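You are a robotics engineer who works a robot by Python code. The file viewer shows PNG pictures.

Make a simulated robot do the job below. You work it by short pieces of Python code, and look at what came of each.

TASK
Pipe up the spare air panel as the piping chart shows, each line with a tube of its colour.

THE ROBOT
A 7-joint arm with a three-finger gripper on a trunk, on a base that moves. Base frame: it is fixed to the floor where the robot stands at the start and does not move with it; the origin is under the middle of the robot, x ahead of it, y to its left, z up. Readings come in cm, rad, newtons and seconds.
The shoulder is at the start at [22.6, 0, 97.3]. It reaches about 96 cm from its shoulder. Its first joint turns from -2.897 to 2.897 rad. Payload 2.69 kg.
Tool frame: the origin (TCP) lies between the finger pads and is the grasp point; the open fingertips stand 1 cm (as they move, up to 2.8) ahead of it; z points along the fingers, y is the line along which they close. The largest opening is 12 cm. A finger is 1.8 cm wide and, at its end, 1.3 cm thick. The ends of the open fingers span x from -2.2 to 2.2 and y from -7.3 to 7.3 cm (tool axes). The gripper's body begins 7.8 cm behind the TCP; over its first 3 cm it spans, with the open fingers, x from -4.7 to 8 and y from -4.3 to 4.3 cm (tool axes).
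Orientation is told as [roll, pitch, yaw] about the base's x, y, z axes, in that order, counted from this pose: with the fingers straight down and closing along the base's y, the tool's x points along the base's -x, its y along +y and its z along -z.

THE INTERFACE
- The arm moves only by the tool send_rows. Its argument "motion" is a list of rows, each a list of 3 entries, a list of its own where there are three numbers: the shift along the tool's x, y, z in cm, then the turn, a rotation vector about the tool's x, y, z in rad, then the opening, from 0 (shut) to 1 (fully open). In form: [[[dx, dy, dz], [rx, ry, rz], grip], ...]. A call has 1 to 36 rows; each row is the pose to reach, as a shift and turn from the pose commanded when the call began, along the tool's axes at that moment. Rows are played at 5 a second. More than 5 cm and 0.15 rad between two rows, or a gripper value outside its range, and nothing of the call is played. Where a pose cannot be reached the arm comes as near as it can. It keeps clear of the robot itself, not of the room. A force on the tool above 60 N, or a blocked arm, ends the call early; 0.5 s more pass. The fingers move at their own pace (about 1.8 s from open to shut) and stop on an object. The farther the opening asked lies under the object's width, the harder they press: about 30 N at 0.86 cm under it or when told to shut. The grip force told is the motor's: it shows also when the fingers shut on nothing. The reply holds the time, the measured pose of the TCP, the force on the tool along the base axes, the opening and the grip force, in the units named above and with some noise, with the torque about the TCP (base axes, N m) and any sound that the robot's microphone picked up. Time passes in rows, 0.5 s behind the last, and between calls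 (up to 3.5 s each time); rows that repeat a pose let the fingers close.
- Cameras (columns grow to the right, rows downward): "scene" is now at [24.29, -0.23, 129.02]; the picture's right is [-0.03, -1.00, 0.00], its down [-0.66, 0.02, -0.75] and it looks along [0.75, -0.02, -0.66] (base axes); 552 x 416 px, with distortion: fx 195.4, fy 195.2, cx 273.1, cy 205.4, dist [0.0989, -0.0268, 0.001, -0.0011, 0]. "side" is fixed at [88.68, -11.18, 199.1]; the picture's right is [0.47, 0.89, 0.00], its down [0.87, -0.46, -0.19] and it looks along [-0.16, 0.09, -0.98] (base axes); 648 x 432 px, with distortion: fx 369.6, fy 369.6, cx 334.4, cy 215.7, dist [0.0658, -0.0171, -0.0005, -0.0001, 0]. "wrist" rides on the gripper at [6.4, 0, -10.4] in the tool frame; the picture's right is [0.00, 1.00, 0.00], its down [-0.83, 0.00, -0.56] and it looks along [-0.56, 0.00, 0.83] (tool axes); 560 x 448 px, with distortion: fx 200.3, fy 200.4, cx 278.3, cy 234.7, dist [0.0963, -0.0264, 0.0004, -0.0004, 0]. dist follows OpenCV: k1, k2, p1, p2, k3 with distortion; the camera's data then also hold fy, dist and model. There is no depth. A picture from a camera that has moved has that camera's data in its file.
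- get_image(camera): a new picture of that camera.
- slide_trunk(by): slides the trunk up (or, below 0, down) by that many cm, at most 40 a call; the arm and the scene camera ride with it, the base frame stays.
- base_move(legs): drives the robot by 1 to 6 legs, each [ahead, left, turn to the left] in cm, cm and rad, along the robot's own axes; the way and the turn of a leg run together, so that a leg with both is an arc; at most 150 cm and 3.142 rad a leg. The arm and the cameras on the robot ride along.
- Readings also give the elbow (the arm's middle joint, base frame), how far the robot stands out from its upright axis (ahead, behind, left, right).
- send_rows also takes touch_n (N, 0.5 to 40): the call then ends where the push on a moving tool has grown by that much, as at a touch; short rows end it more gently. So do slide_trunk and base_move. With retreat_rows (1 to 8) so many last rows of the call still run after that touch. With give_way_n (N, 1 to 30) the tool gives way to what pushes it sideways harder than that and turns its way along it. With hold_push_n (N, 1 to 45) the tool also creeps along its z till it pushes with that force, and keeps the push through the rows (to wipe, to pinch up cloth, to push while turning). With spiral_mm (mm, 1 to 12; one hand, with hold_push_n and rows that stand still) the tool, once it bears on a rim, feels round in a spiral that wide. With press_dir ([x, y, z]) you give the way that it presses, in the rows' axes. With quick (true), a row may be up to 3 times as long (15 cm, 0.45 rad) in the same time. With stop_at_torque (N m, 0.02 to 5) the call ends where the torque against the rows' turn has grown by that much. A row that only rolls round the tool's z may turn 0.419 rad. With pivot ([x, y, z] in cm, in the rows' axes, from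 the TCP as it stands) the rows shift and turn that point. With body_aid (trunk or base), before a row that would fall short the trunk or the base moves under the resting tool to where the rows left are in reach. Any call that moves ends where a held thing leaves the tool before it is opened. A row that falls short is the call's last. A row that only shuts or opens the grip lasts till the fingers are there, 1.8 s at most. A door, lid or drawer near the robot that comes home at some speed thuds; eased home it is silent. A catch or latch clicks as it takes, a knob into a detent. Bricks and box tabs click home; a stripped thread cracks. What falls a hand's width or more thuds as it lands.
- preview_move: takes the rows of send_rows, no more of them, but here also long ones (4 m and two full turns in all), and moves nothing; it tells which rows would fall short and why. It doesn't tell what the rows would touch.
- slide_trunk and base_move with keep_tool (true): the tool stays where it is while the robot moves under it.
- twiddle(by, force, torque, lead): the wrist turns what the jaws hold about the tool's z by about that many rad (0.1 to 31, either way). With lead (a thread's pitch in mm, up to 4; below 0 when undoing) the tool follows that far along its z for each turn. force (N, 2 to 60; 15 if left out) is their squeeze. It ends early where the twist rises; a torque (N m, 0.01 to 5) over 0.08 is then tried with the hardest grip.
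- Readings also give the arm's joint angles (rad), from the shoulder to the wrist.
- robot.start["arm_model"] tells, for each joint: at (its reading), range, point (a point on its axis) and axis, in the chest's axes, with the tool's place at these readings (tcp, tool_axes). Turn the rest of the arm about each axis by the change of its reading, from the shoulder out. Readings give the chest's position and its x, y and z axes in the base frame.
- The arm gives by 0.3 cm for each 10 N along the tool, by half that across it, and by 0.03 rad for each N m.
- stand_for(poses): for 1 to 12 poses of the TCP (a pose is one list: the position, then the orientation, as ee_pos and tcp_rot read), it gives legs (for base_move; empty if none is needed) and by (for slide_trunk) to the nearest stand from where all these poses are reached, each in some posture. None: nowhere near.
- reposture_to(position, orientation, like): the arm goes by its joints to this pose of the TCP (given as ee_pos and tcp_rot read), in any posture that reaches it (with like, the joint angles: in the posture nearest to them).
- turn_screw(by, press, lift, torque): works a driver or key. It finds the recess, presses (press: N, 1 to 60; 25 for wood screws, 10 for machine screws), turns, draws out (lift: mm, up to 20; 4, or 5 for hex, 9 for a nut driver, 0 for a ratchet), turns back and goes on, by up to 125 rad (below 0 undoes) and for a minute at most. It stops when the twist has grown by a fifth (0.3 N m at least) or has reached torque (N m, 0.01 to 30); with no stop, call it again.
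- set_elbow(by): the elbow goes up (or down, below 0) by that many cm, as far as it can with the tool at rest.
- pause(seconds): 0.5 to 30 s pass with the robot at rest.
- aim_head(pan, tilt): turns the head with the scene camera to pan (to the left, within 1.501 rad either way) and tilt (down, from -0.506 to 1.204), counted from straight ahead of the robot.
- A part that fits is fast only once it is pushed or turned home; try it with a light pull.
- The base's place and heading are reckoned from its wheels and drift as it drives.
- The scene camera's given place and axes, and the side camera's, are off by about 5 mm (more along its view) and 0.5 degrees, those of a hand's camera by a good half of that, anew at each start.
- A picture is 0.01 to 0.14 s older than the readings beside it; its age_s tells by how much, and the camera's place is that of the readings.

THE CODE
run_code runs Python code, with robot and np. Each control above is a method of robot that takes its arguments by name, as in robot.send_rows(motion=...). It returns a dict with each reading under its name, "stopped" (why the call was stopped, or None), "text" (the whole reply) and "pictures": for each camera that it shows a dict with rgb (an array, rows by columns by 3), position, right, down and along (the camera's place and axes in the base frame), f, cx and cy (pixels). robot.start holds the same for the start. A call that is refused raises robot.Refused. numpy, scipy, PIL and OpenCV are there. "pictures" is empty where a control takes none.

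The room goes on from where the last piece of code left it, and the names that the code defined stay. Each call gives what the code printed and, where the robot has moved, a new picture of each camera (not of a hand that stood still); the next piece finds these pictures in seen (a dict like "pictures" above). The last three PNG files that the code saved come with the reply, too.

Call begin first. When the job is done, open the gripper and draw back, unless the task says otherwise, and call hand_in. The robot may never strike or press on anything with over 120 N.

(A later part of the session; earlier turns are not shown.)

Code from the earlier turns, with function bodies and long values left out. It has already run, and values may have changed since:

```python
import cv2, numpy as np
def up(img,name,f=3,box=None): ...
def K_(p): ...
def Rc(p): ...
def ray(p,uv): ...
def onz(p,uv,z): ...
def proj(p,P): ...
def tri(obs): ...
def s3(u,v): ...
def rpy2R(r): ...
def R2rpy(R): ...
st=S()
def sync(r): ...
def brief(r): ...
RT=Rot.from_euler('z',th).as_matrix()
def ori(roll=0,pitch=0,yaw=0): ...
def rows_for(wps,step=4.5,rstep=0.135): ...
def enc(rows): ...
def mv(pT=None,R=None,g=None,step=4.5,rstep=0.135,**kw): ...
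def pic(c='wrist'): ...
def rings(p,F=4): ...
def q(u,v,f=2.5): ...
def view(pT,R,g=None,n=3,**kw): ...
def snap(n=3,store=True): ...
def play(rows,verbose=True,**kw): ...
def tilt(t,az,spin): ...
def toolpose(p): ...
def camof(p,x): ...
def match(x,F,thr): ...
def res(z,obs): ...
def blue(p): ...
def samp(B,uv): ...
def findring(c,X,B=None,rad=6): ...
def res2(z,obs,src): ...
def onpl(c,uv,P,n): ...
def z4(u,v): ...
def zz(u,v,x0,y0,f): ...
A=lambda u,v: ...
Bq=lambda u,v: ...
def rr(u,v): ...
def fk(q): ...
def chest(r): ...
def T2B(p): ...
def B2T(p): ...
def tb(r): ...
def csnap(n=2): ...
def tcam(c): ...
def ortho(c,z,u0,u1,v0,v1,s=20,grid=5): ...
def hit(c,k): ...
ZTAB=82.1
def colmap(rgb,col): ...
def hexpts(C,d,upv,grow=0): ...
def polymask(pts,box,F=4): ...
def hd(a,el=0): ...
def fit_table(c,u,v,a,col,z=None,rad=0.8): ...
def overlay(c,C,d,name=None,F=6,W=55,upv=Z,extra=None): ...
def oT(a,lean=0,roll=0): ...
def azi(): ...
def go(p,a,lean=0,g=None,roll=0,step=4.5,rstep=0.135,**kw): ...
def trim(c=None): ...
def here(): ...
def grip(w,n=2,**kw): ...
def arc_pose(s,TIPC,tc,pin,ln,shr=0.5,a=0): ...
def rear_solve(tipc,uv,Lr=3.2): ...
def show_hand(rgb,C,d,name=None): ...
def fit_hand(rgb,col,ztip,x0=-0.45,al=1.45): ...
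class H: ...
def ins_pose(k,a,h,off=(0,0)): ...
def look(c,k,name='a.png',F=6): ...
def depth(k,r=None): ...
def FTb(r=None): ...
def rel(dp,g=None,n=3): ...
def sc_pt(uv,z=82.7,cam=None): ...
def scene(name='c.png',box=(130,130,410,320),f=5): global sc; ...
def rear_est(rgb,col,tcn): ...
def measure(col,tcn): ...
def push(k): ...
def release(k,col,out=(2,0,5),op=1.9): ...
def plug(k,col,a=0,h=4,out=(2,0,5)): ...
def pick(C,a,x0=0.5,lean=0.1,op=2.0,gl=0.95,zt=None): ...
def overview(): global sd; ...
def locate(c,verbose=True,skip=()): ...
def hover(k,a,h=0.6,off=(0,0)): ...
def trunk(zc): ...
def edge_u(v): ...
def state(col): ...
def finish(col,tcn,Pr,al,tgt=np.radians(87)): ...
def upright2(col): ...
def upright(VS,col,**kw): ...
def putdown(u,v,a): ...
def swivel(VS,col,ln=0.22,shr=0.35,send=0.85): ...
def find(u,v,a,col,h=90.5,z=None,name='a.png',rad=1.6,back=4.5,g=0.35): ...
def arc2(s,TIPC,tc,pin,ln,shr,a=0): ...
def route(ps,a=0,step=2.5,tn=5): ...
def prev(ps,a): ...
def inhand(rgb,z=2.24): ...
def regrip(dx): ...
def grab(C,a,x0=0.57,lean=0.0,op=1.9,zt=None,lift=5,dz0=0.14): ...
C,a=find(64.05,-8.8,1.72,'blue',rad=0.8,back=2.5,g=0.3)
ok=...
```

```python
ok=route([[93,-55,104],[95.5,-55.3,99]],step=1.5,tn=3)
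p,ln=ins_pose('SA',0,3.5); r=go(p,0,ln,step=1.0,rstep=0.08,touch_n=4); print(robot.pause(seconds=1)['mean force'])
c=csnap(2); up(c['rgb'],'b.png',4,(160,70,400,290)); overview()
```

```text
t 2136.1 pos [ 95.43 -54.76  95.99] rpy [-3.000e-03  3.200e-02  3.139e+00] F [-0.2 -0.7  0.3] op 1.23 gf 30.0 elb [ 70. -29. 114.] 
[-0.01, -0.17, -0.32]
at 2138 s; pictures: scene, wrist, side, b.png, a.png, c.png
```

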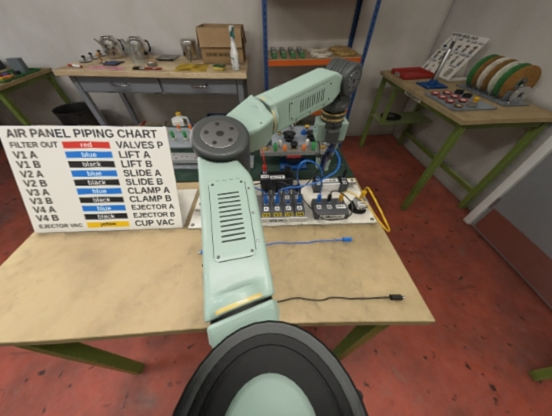

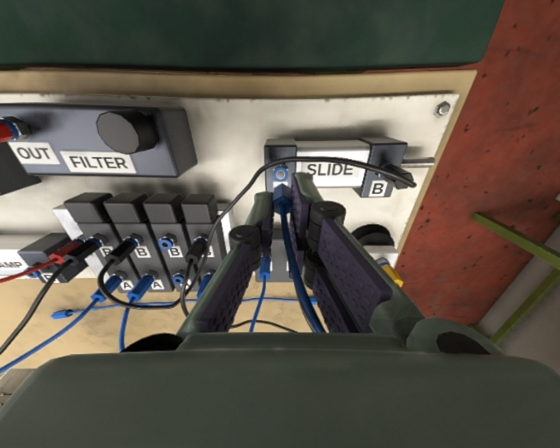

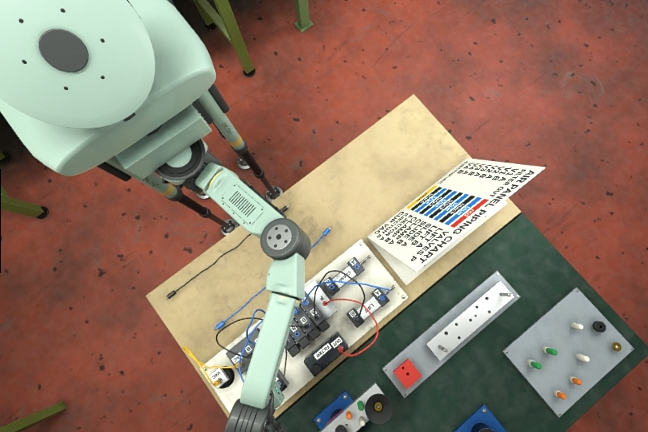

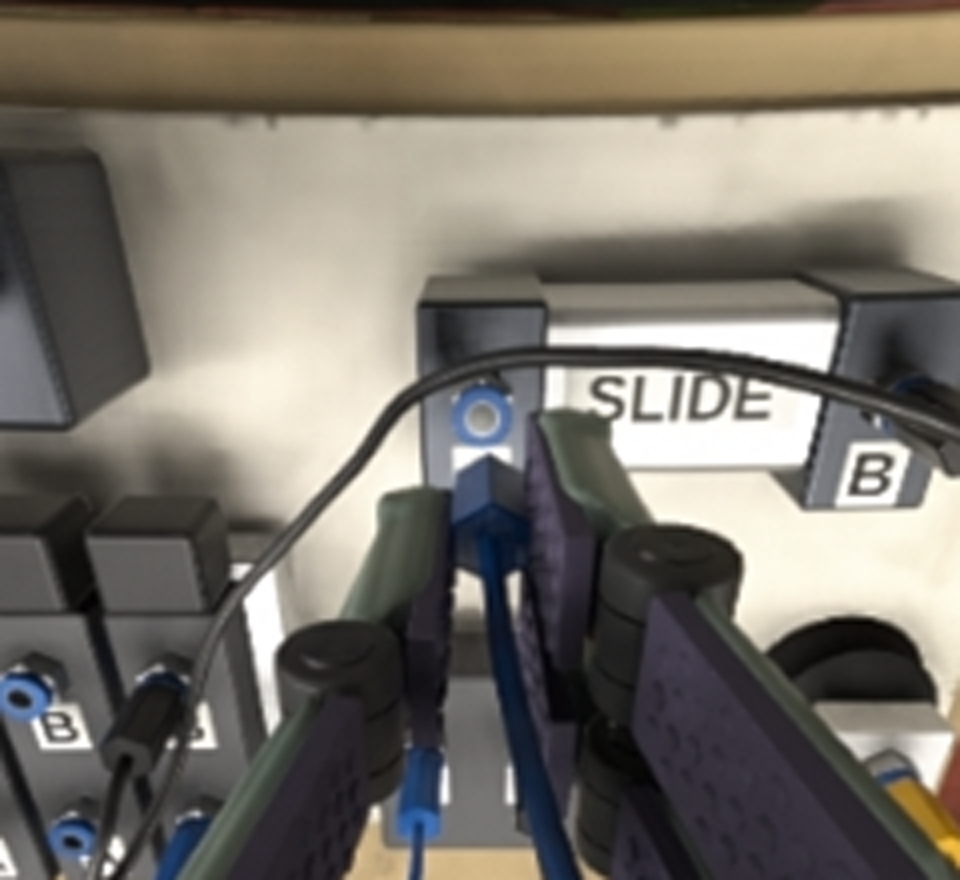

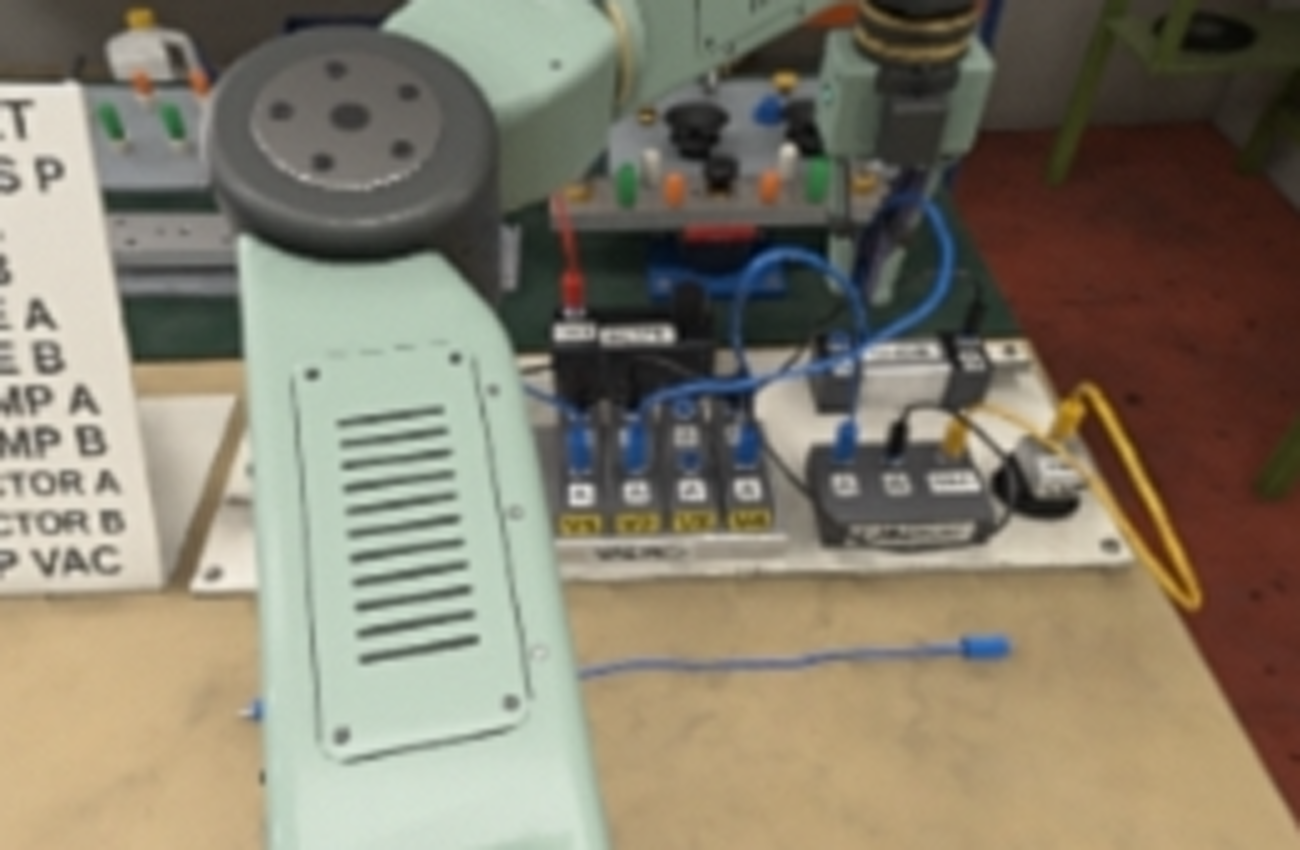

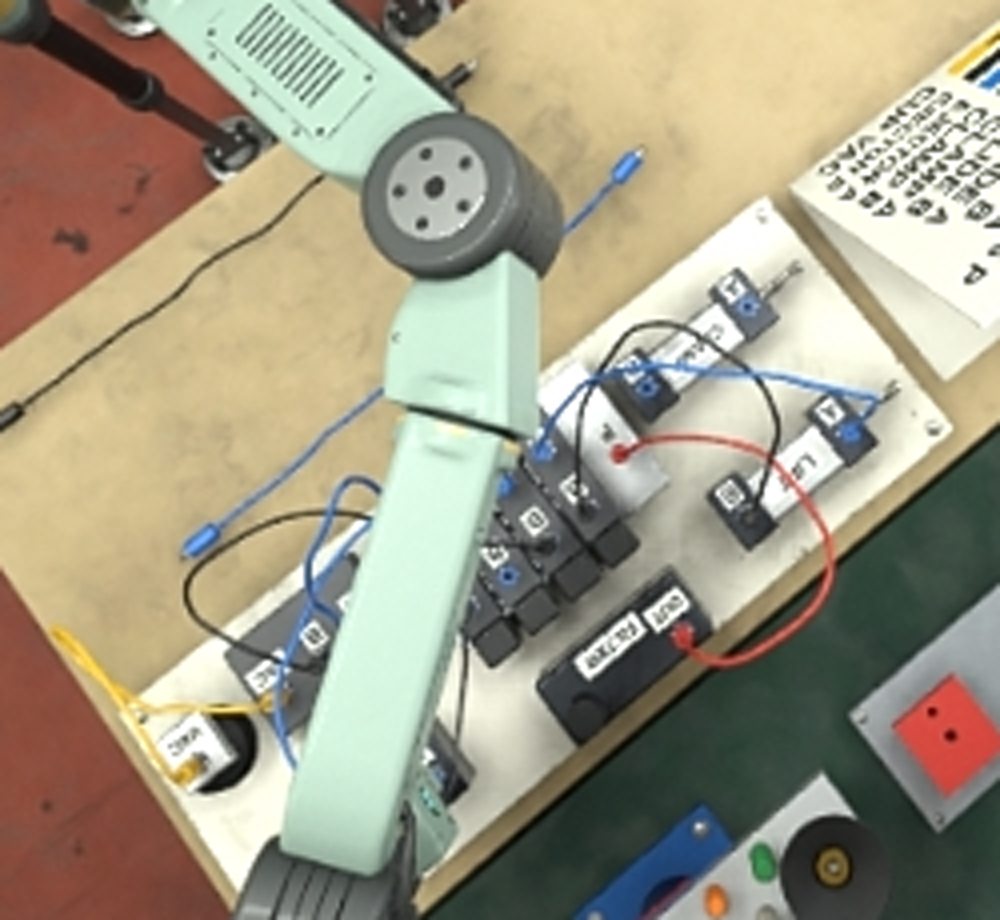

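```python
ok=plug('SA','blue',0,h=2.6,out=(1.5,0,7)); print(ok)
if ok:
    route([[95,-52,107],[88,-44,110]]); 
    c=csnap(2); up(c['rgb'],'b.png',3,(100,40,440,330)); scene('c.png',(190,110,410,280),5)
```

```text
t 2138.9 pos [ 95.27 -54.8   95.06] rpy [-3.000e-03  3.200e-02  3.137e+00] F [ 0.1 -0.5  0.9] op 1.23 gf 29.9 elb [ 70. -28. 114.] 
rings ['V3B'] corr [ 0.11 -0.01 -0.03] res 0.1
rings ['V3B'] corr [ 0.01 -0.04 -0.02] res 0.0
tip-ring [0.04 0.09 0.51]
first touch [-0.08 -0.01 -0.01] [-0.7  1.2 -0.1] True
   [-1.9  0.4  1.6] [-0.12 -0.04 -0.01]  
   [-2.6  0.3  2.6] [-0.06 -0.04 -0.12]  
   [-1.1  0.   4.2] [-0.06  0.06 -0.26]  
   [-0.7  0.4  5.3] [-0.03 -0.11 -0.34]  
   [-1.2  0.9  7. ] [-0.04 -0.1  -0.37]  
   [-0.6 -0.3  9.2] [-0.08 -0.09 -0.44]  
   [-0.5 -1.  11.8] [-0.14 -0.04 -0.48]  
   [-0.4 -0.1  9.2] [-0.13  0.   -1.04] ['heard: snap'] 
   [ 0.2 -1.4 10.2] [-0.04  0.   -0.94]  
   [-0.7 -0.2 13.4] [-0.03 -0.   -0.94]  
   [ 0.5  0.4 16.6] [-0.03 -0.   -0.95]  
pull [ 1.5  0.2 -7.3] [-0.03 -0.02 -0.95] []
t 2165.6 pos [ 96.78 -54.74 101.38] rpy [ 0.005  0.044 -3.137] F [-0.3  1.1  0.2] op 1.92 gf 0.1 elb [ 70. -31. 117.] 
True
at 2175 s; pictures: scene, wrist, side, a.png, b.png, c.png
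```

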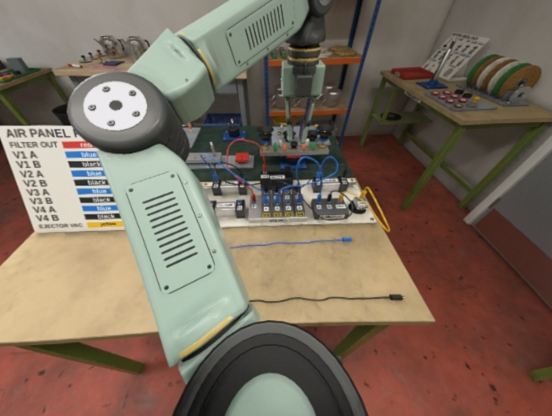

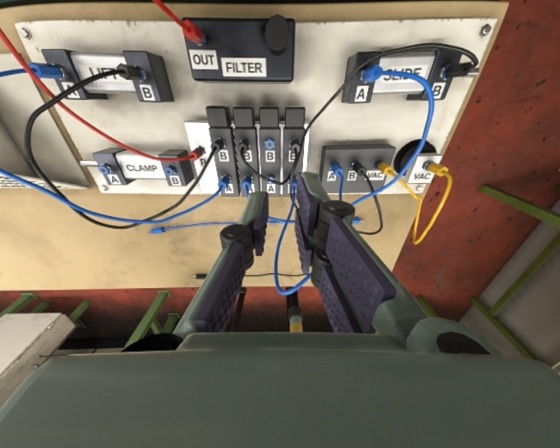

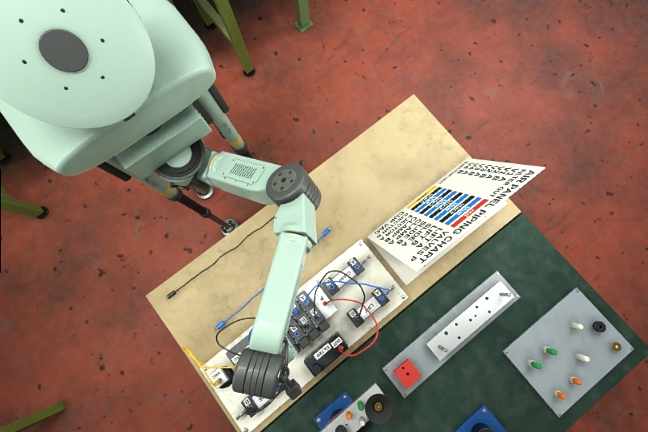

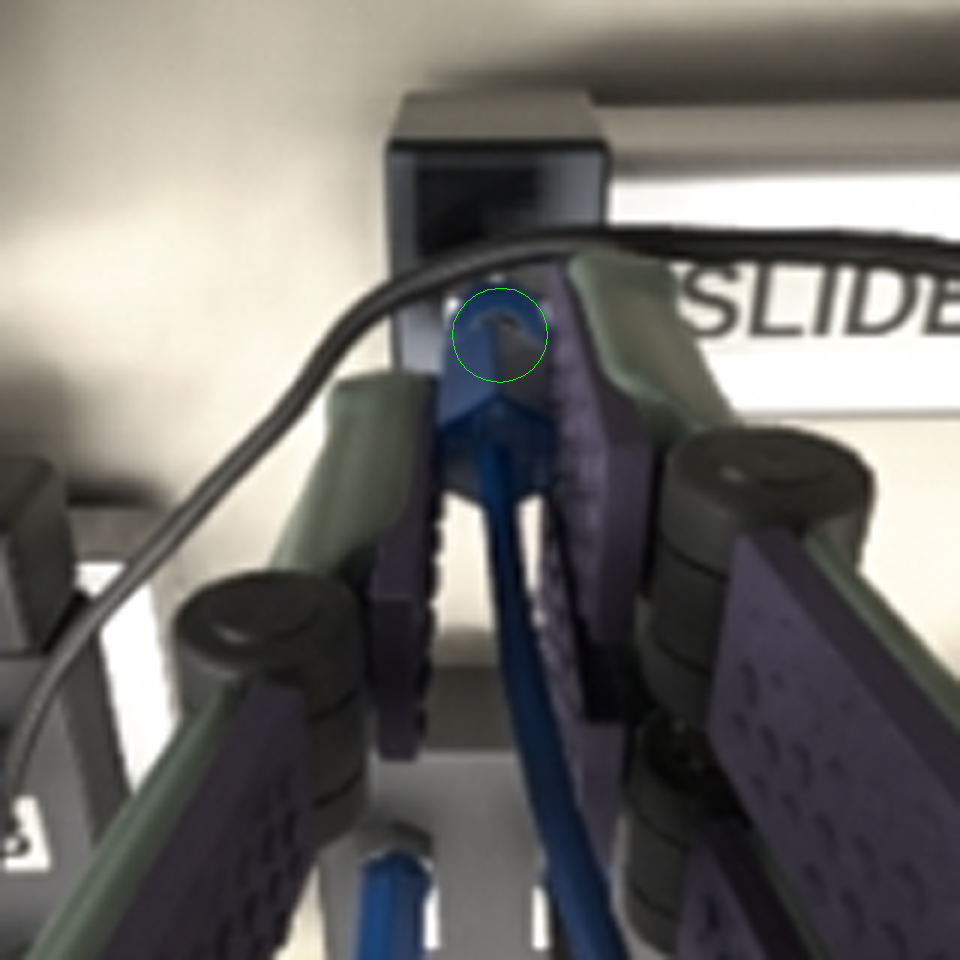

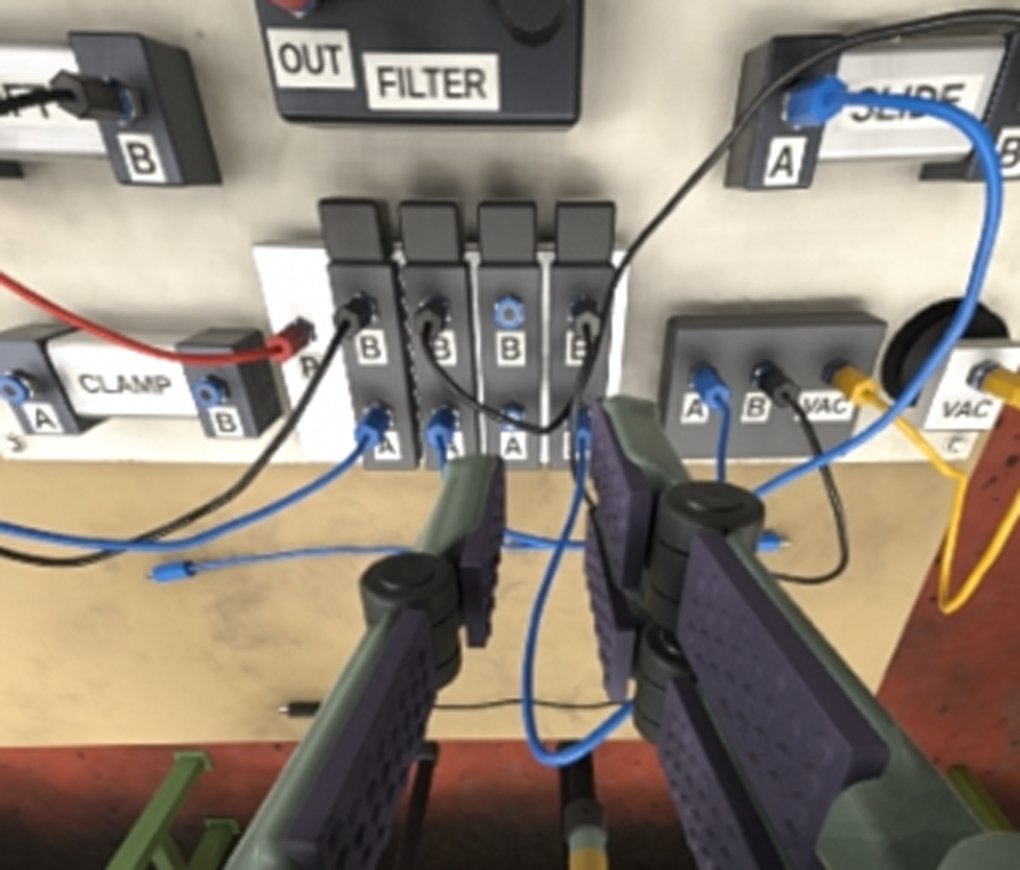

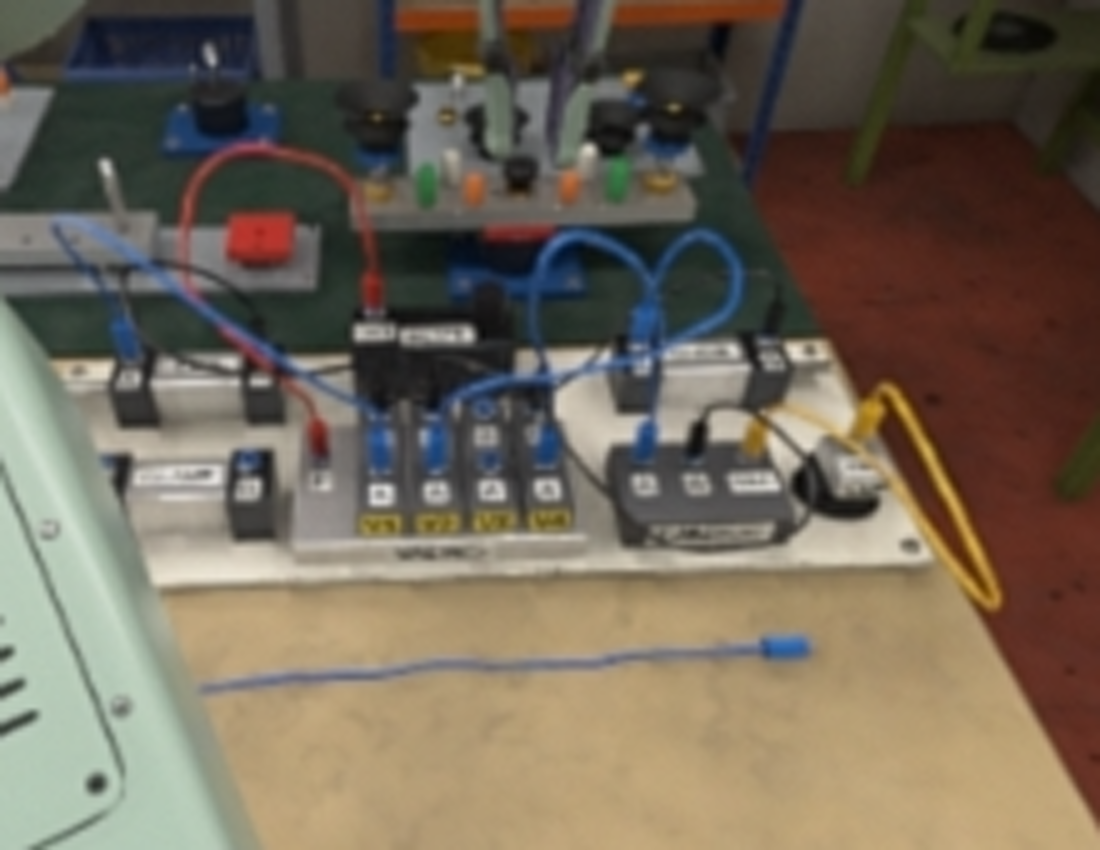

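```python
route([[74,-36,111],[66,-26,104]]); go([63,-24,97],1.57,g=0.3,verbose=False)
trunk(92)
C,a=find(56,-24,1.57,'black',rad=0.8,back=1.5,g=0.3)
print(robot.preview_move(motion=enc(rows_for([(T2B(p),RT@oT(1.57),0.2) for p in([56,-24.4,84.9],[58,-20,89],[61,0,89],[62,20,89],[62,20,85])],step=6)))['text'])
```

```text
t 2191.3 pos [ 63.06 -23.98  97.3 ] rpy [ 0.002  0.    -1.572] F [0.7 0.7 0.2] op 3.62 gf 0.1 elb [ 33.  -4. 117.] 
!! stop/short None 2.02 0.006 time: 2193.3
ee_pos: [60.93, -14.52, 91.91]
tcp_rot: [-0.004, 0.003, -1.395]
ft_force: [0.1, -0.8, -0.2]
torque: [0.01, 0.01, -0.01]
opening: 3.62
grasp_force: 0.1
joint angles: [-1.89, 1.878, 1.082, 2.564, 1.002, 1.567, -2.313]
elbow: [28.98, 2.32, 113.66]
out of reach, approached as far as the arm
sleeve [ 55.8  -23.86   1.56] score 0.51 q [-1.89, 1.878, 1.082, 2.564, 1.002, 1.567, -2.313]
would fall short: row 1, 2, 3 (row 1: joint 4 at its end (1 is at the shoulder); short by 3.4 cm and 0.0 rad; another posture of the arm reaches the last pose; with body_aid the robot looks for a place from which the rows are in reach)
at 2195 s; pictures: scene, wrist, side, a.png
```

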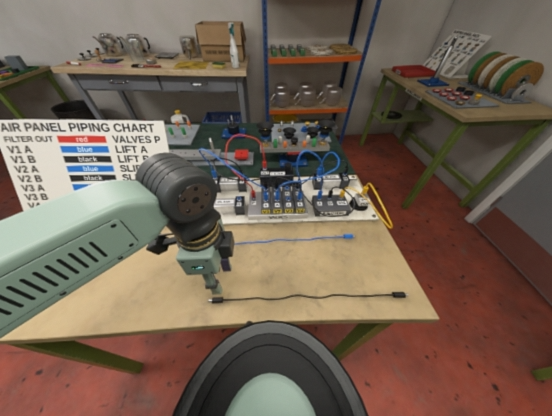

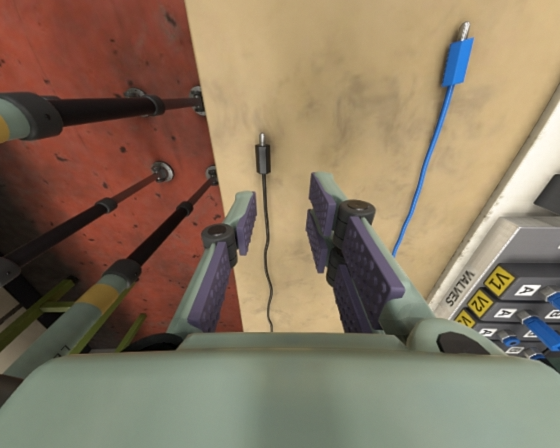

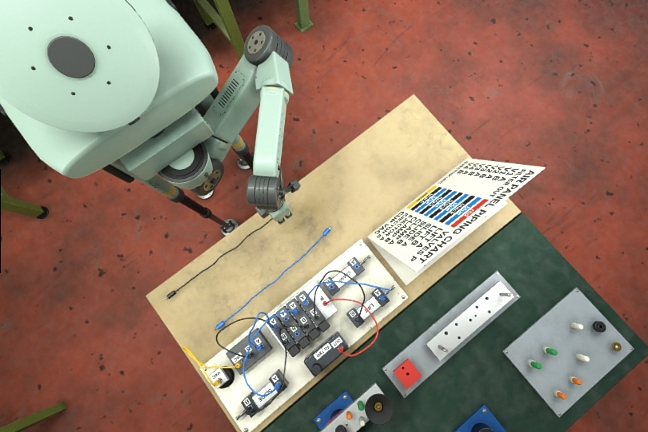

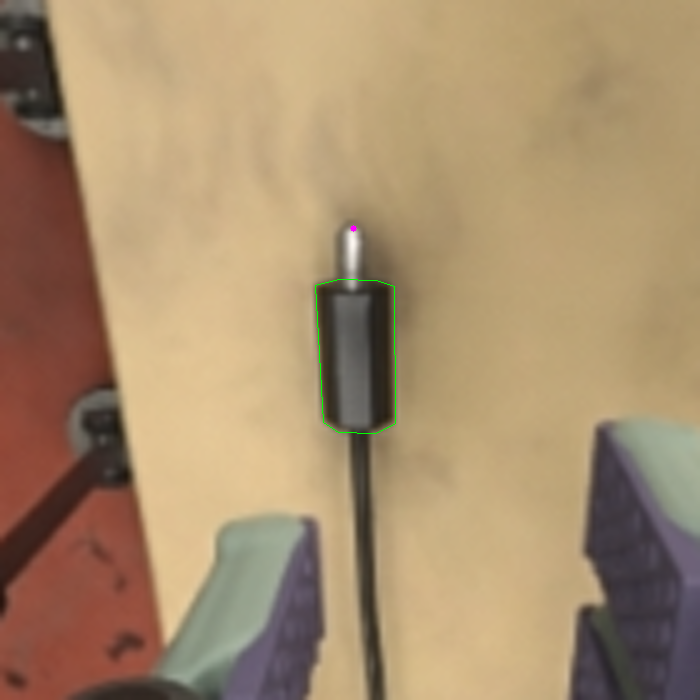

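```python
print(st.r['chest position'])
go([66,-22,94],1.57,verbose=False)
r=robot.slide_trunk(by=90-st.r['chest position'][2],keep_tool=True); sync(r); print(r['text'])
robot.pause(seconds=0.5); trim()
print(robot.preview_move(motion=enc(rows_for([(T2B(p),RT@oT(1.57),0.2) for p in([56,-24.4,90],[55.8,-24.3,84.9],[58,-20,89],[61,0,89],[62,20,89],[62,20,85])],step=6)))['text'])
```

```text
[32.83, -30.81, 101.5]
time: 2197.2
ee_pos: [68.62, -9.6, 94.18]
tcp_rot: [0.003, -0.003, -1.394]
ft_force: [0.3, 0.0, -0.4]
torque: [0.02, 0.02, 0.01]
opening: 3.62
grasp_force: 0.1
joint angles: [-1.717, 1.955, 1.121, 2.229, 0.995, 1.658, -2.19]
elbow: [34.88, 3.42, 112.51]
out of reach, approached as far as the arm can: row 1
trunk travel left (down, up): [-55.1, 6.2]
robot x, y, heading: [19.89, -33.4, 0.182]
stands out: [56.7, 30.6, 40.7, 30.6]
chest position: [32.83, -30.77, 97.6]
chest axes: [[0.9833, 0.1821, 0.0], [-0.1821, 0.9833, 0.0], [0.0, 0.0, 1.0]]
head pan, tilt: [-0.031, 0.799]
would fall short: row 3 (row 3: joint 4 at its end (1 is at the shoulder); short by 4.7 cm and 0.0 rad; another posture of the arm reaches the last pose; with body_aid the robot looks for a place from which the rows are in reach)
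at 2198 s; pictures: scene, wrist, side
```

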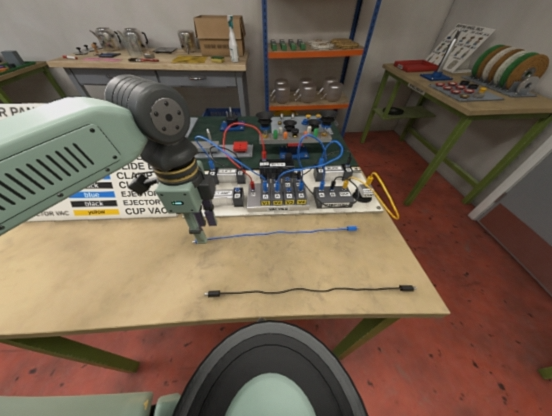

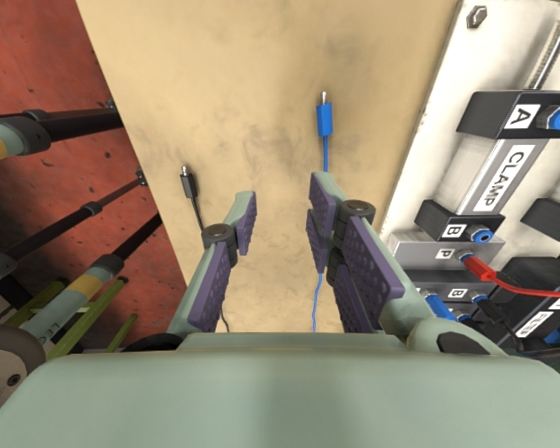

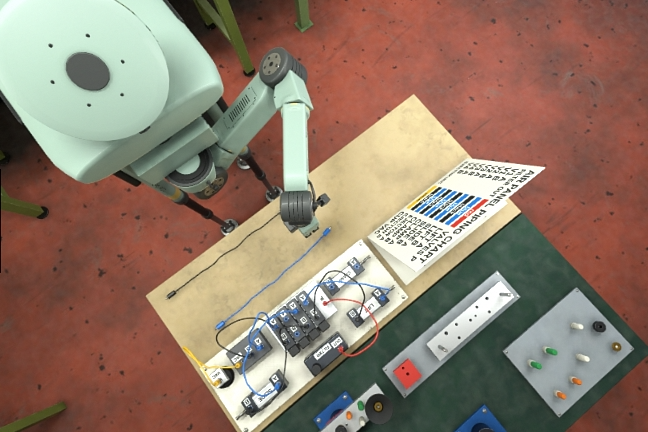

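```python
r=robot.set_elbow(by=-10); sync(r); tb(r)
r=robot.slide_trunk(by=90-r['chest position'][2],keep_tool=True); sync(r); print(r['text'])
robot.pause(seconds=0.5); trim()
print(robot.preview_move(motion=enc(rows_for([(T2B(p),RT@oT(1.57),0.2) for p in([56,-24.4,89],[55.8,-24.3,84.9],[58,-20,89],[61,0,89],[62,18,89],[62,18,85])],step=6)))['text'])
```

```text
t 2199.5 pos [ 65.86 -21.92  94.08] rpy [ 0.003 -0.004 -1.572] F [-0.6 -0.4 -0.7] op 3.62 gf 0.1 elb [ 41.  -1. 102.] 
time: 2201.3
ee_pos: [68.61, -9.65, 94.12]
tcp_rot: [0.004, -0.001, -1.397]
ft_force: [0.7, 0.6, -0.6]
torque: [0.0, 0.01, -0.02]
opening: 3.62
grasp_force: 0.1
joint angles: [-1.527, 1.806, 0.88, 2.077, 0.979, 2.011, -2.335]
elbow: [40.64, 5.51, 100.15]
trunk travel left (down, up): [-47.5, 13.8]
robot x, y, heading: [19.89, -33.4, 0.182]
stands out: [56.7, 30.6, 41.6, 30.6]
chest position: [32.79, -30.83, 89.96]
chest axes: [[0.9833, 0.1821, 0.0], [-0.1821, 0.9833, 0.0], [0.0, 0.0, 1.0]]
head pan, tilt: [-0.031, 0.799]
every row is in reach
at 2202 s; pictures: scene, wrist, side
```

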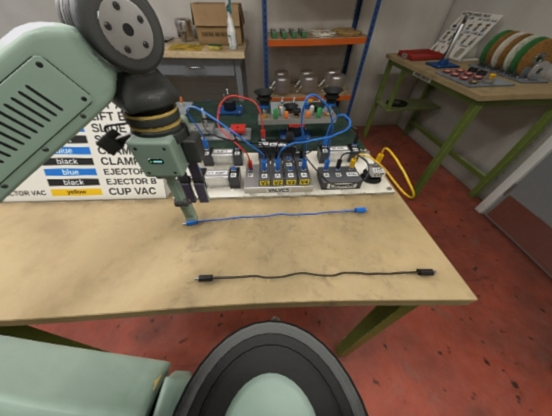

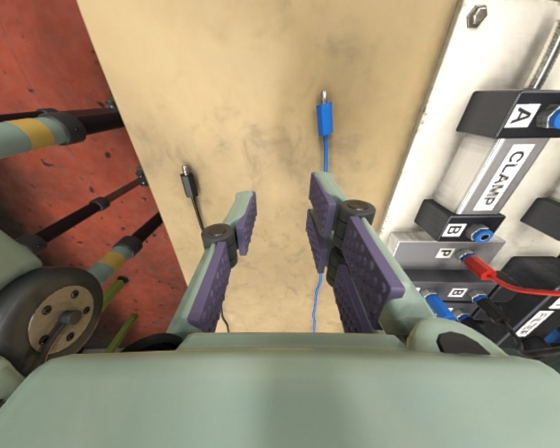

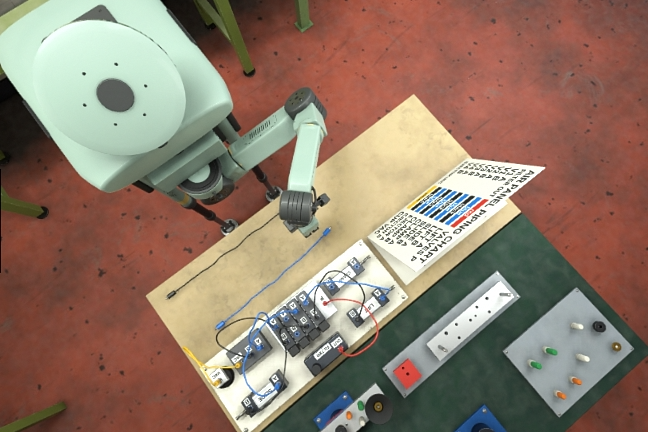

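```python
C,a=find(55.8,-23.9,1.57,'black',h=89.5,rad=0.8,back=1.5,g=0.3)
ok=grab(C,a,x0=0.3,lift=4); print(ok)
if ok:
    route([[63,-17,90]],a=1.4,step=2); trunk(102.7)
    route([[67,-8,89],[70,5,89],[68,21,89]],a=1.57,step=2.5)
    putdown(67.5,20.5,1.57)
    route([[66,10,96]],a=1.0,step=4); go([65,-14,96],-1.45,g=0.3,verbose=False)
    c=csnap(2); ortho(c,82.7,54,76,-30,-6,s=32,grid=2).save('c.png')
```

```text
sleeve [ 55.78 -23.83   1.57] score 0.7 q [-1.859, 1.847, 0.792, 2.426, 0.782, 1.808, -2.353]
table touch 0.06
in hand [ 0.2  -0.09  2.19] open 1.37 gf 29.8
open 1.37 by picture [7.0000e-02 1.7253e+02]
True
t 2224.1 pos [ 63.09 -16.98  89.93] rpy [-2.000e-03 -1.000e-03 -1.739e+00] F [ 0.7  0.6 -0.8] op 1.37 gf 30.1 elb [ 31.  -1. 110.] 
down at [67.37 20.48 84.8 ]
at 2261 s; pictures: scene, wrist, side, a.png, b.png, c.png
```

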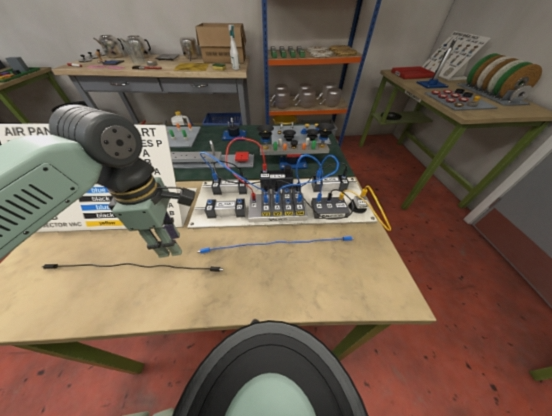

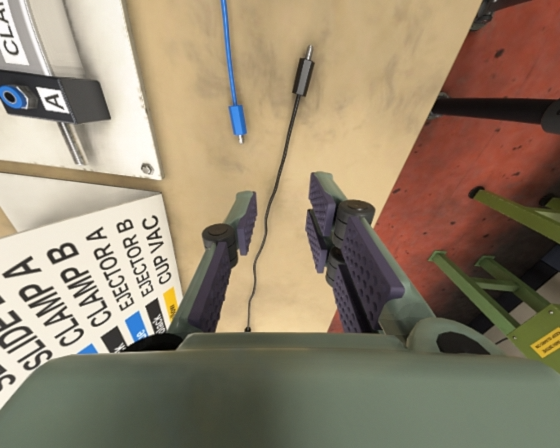

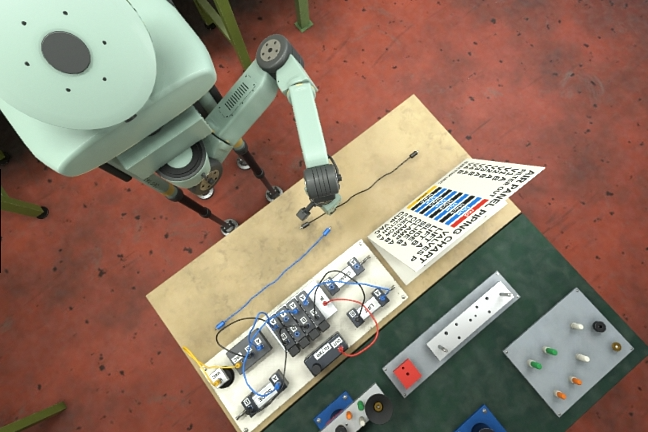

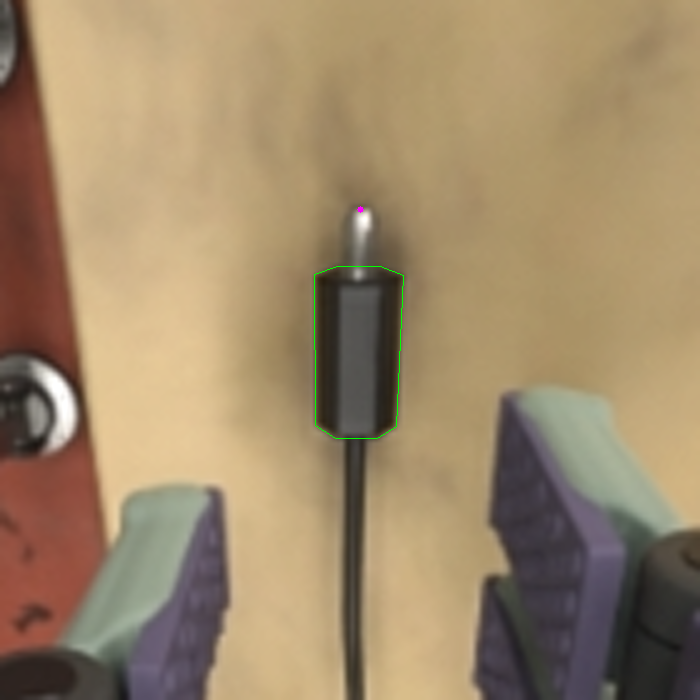

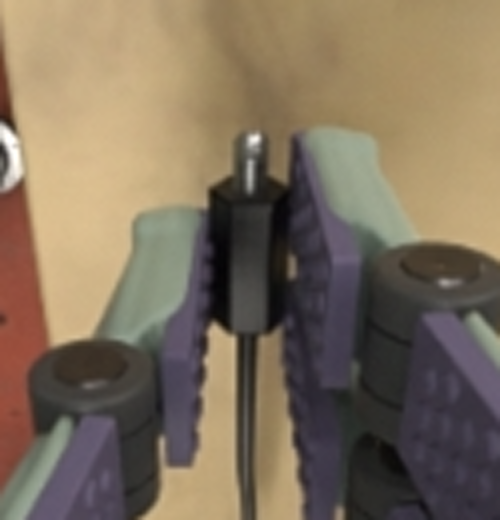

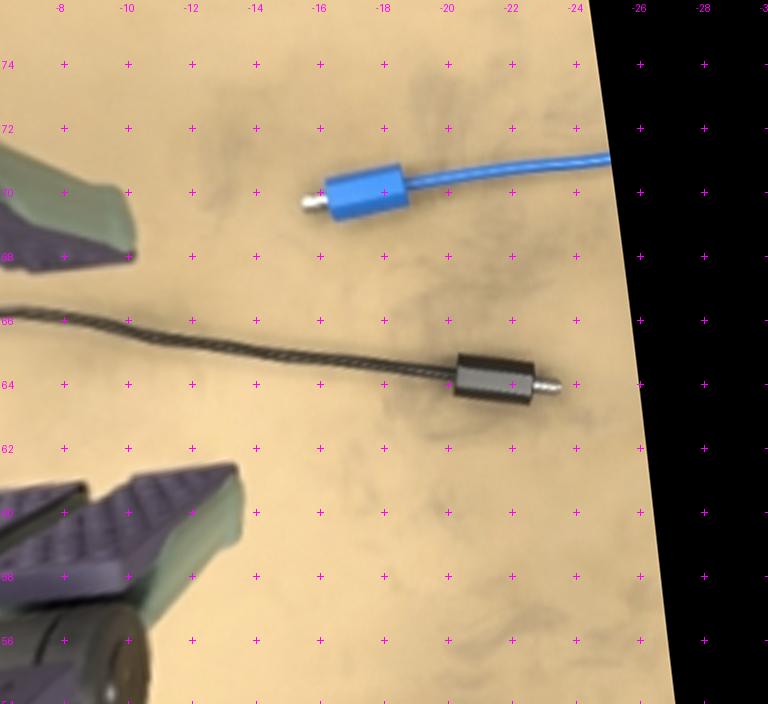

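```python
C,a=find(64.15,-21.45,-1.68,'black',rad=0.8,back=3.0,g=0.3)
ok=grab(C,a,x0=0.6); print(ok)
if ok:
    x,y=inhand(H.ref0,H.C0[2]); H.C0[0]=0.5*(H.C0[0]+x+0.04)
    go([66,-23,90.5],-1.0,step=2,verbose=False); go([70,-22,90],-0.3,step=2,verbose=False); r=go([73.5,-20.2,89.5],0,step=1.5,touch_n=4)
    ok=upright(-20.0,'black'); print(ok)
if ok:
    ok=route([[72,-20,91],[65,-27,92],[67,-35,98],[76,-38.5,103],[88,-40,102]])
    if ok:
        p,ln=ins_pose('V3B',0,4.0); r=go(p,0,ln,step=1.0,rstep=0.08,touch_n=5)
    c=csnap(2); up(c['rgb'],'c.png',4,(160,70,400,290))
```

```text
sleeve [ 64.11 -21.39  -1.7 ] score 0.52 q [-1.772, 1.751, 1.279, 2.335, 1.237, 1.651, 1.077]
table touch 0.02
in hand [ 0.57 -0.02  2.26] open 1.39 gf 29.9
open 1.39 by picture [  0.48 165.39]
True
t 2280.5 pos [ 73.5  -20.09  89.37] rpy [-1.000e-03 -4.000e-03  3.137e+00] F [ 0.2 -0.1 -0.2] op 1.39 gf 29.9 elb [ 42.  -2. 115.] 
floor 0.12 wall -0.17 gf 12.7 tip height 0.47  F [-7.2  0.6 -0.1] 1.24 F [-4.2 -0.1  1.5] 1.24 F [-3.1  0.2  3. ] 1.24
tip [ 0.58 -0.01  4.51] rear [-0.87 -0.    1.66] al 63 g 5.6 F [-3.4 -0.7  4.3] 1.24
tip [-0.64  0.    4.17] rear [-0.8   0.    0.98] al 87 g 4.8 F [-1.5  1.4  9.6] 1.24
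ztip 4.46 x -0.75 wall x -0.64 al 88.4 [3.6 4.7] open 1.24
tip [-0.69  0.    4.43] al 87.8 agree True
True
t 2336.5 pos [ 89.59 -42.54  97.08] rpy [ 0.    -0.031 -3.141] F [0.2 1.  0.7] op 1.24 gf 30.0 elb [ 65. -17. 116.]
at 2338 s; pictures: scene, wrist, side, b.png, a.png, c.png
```

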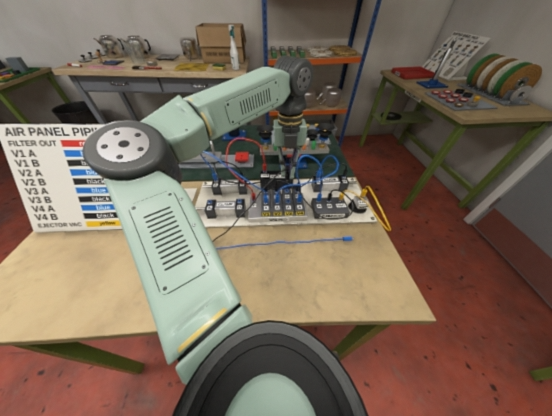

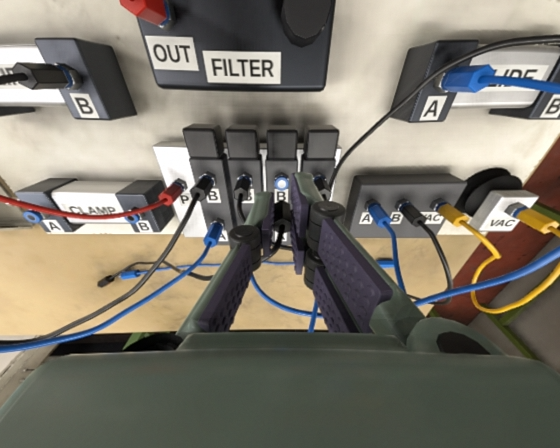

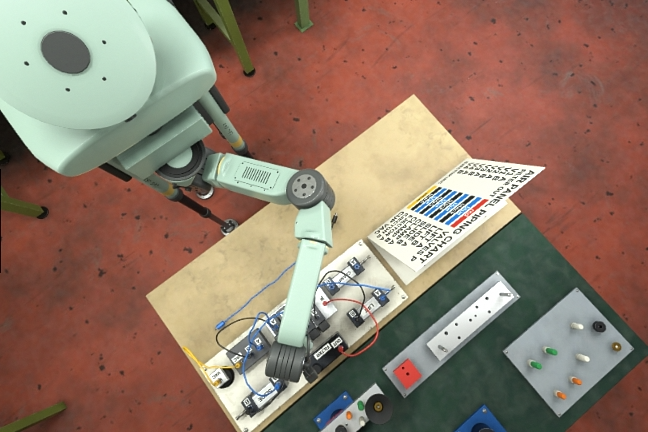

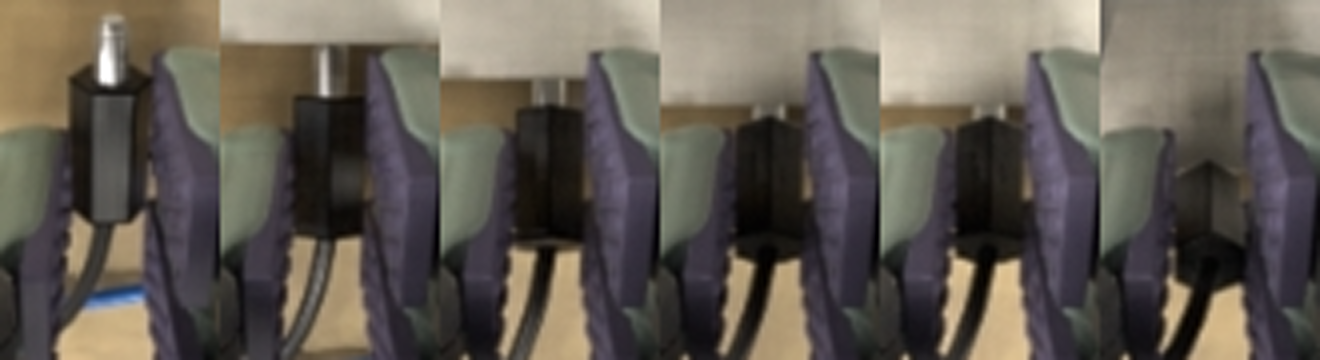

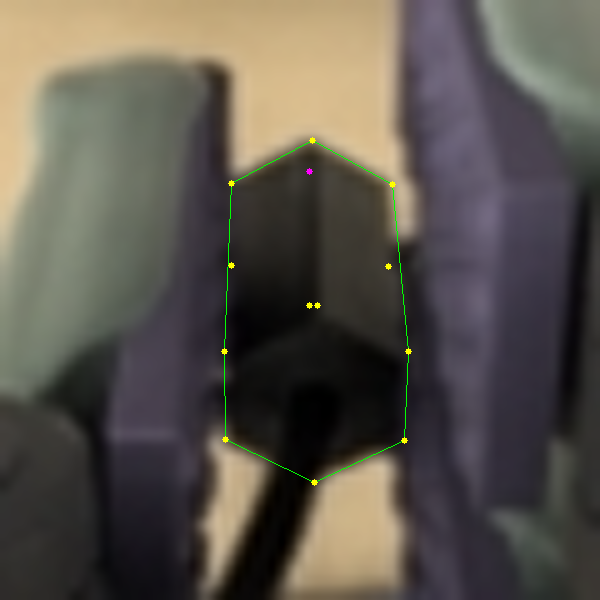

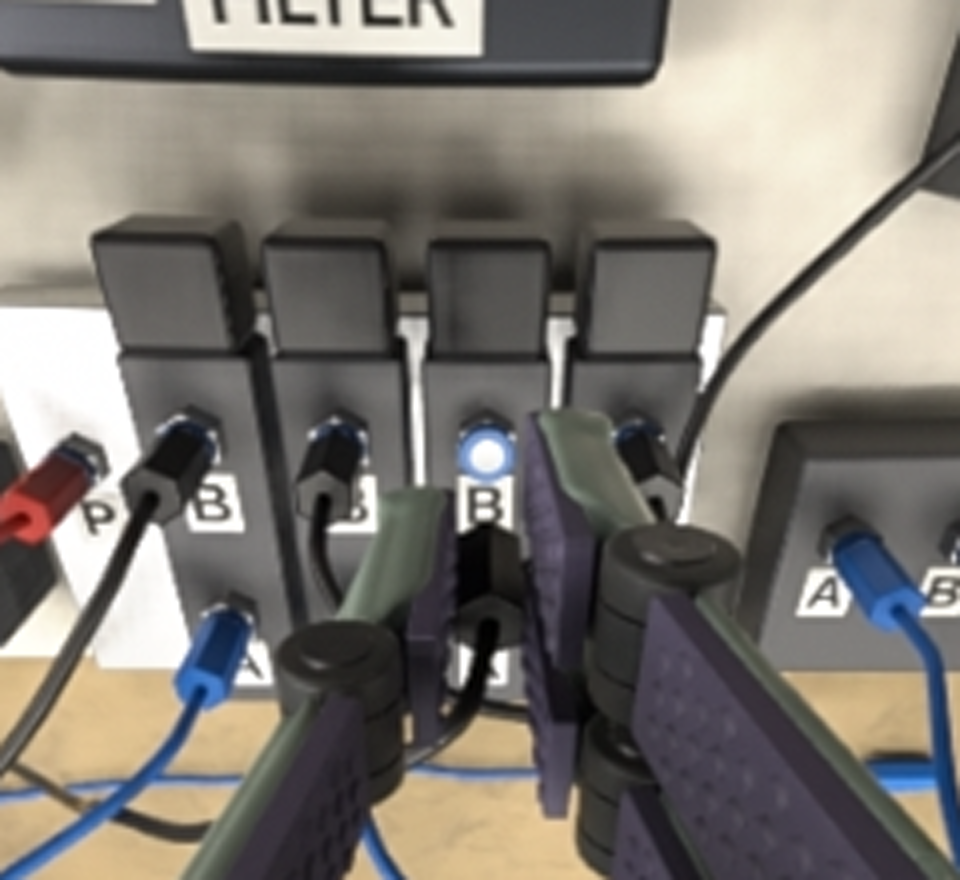

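```python
ok=plug('V3B','black',0,h=2.6,out=(1.0,0,6)); print(ok)
if ok:
    route([[89,-41,107]]); c=csnap(2); up(c['rgb'],'b.png',3,(100,40,440,330))
    route([[80,-38,110],[70,-34,109]]); go([66,-24,102],1.0,verbose=False); go([67,-17,96],1.9,g=0.5,verbose=False)
    c=csnap(2); ortho(c,82.7,56,80,-27,-1,s=32,grid=2).save('c.png')
```

```text
t 2338.8 pos [ 89.61 -42.57  95.66] rpy [ 2.000e-03 -3.100e-02 -3.141e+00] F [-0.2 -0.9 -0.2] op 1.24 gf 29.8 elb [ 66. -17. 114.] 
no rings
no rings
tip-ring [-0.02 -0.02  0.68]
first touch [-0.16 -0.01 -0.08] [0.5 0.2 0. ] True
   [ 0.8 -0.   3.5] [-0.16 -0.01 -0.11]  
   [0.3 0.1 5.2] [-0.16 -0.1  -0.27]  
   [0.5 0.5 6.9] [-0.19 -0.08 -0.38]  
   [1.2 0.6 8.9] [-0.09 -0.05 -0.4 ]  
   [ 0.6  0.5 11.6] [-0.14 -0.07 -0.49]  
   [ 0.8  0.2 10. ] [-0.21  0.   -0.85]  
   [1.3 0.6 9.3] [-0.14  0.02 -0.82] ['heard: snap'] 
   [ 1.1  0.6 12.3] [-0.14  0.02 -0.86]  
   [ 0.9  1.1 14.5] [-0.14  0.02 -0.87]  
   [-0.8  1.6 18.5] [-0.07  0.02 -0.9 ]  
pull [-0.  -3.3 -4.6] [-0.07  0.03 -0.89] []
t 2363.9 pos [ 90.45 -42.41 100.86] rpy [-3.000e-03 -4.300e-02  3.135e+00] F [ 0.  -0.5  0.1] op 1.92 gf 0.1 elb [ 65. -19. 117.] 
True
at 2382 s; pictures: scene, wrist, side, a.png, b.png, c.png
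```

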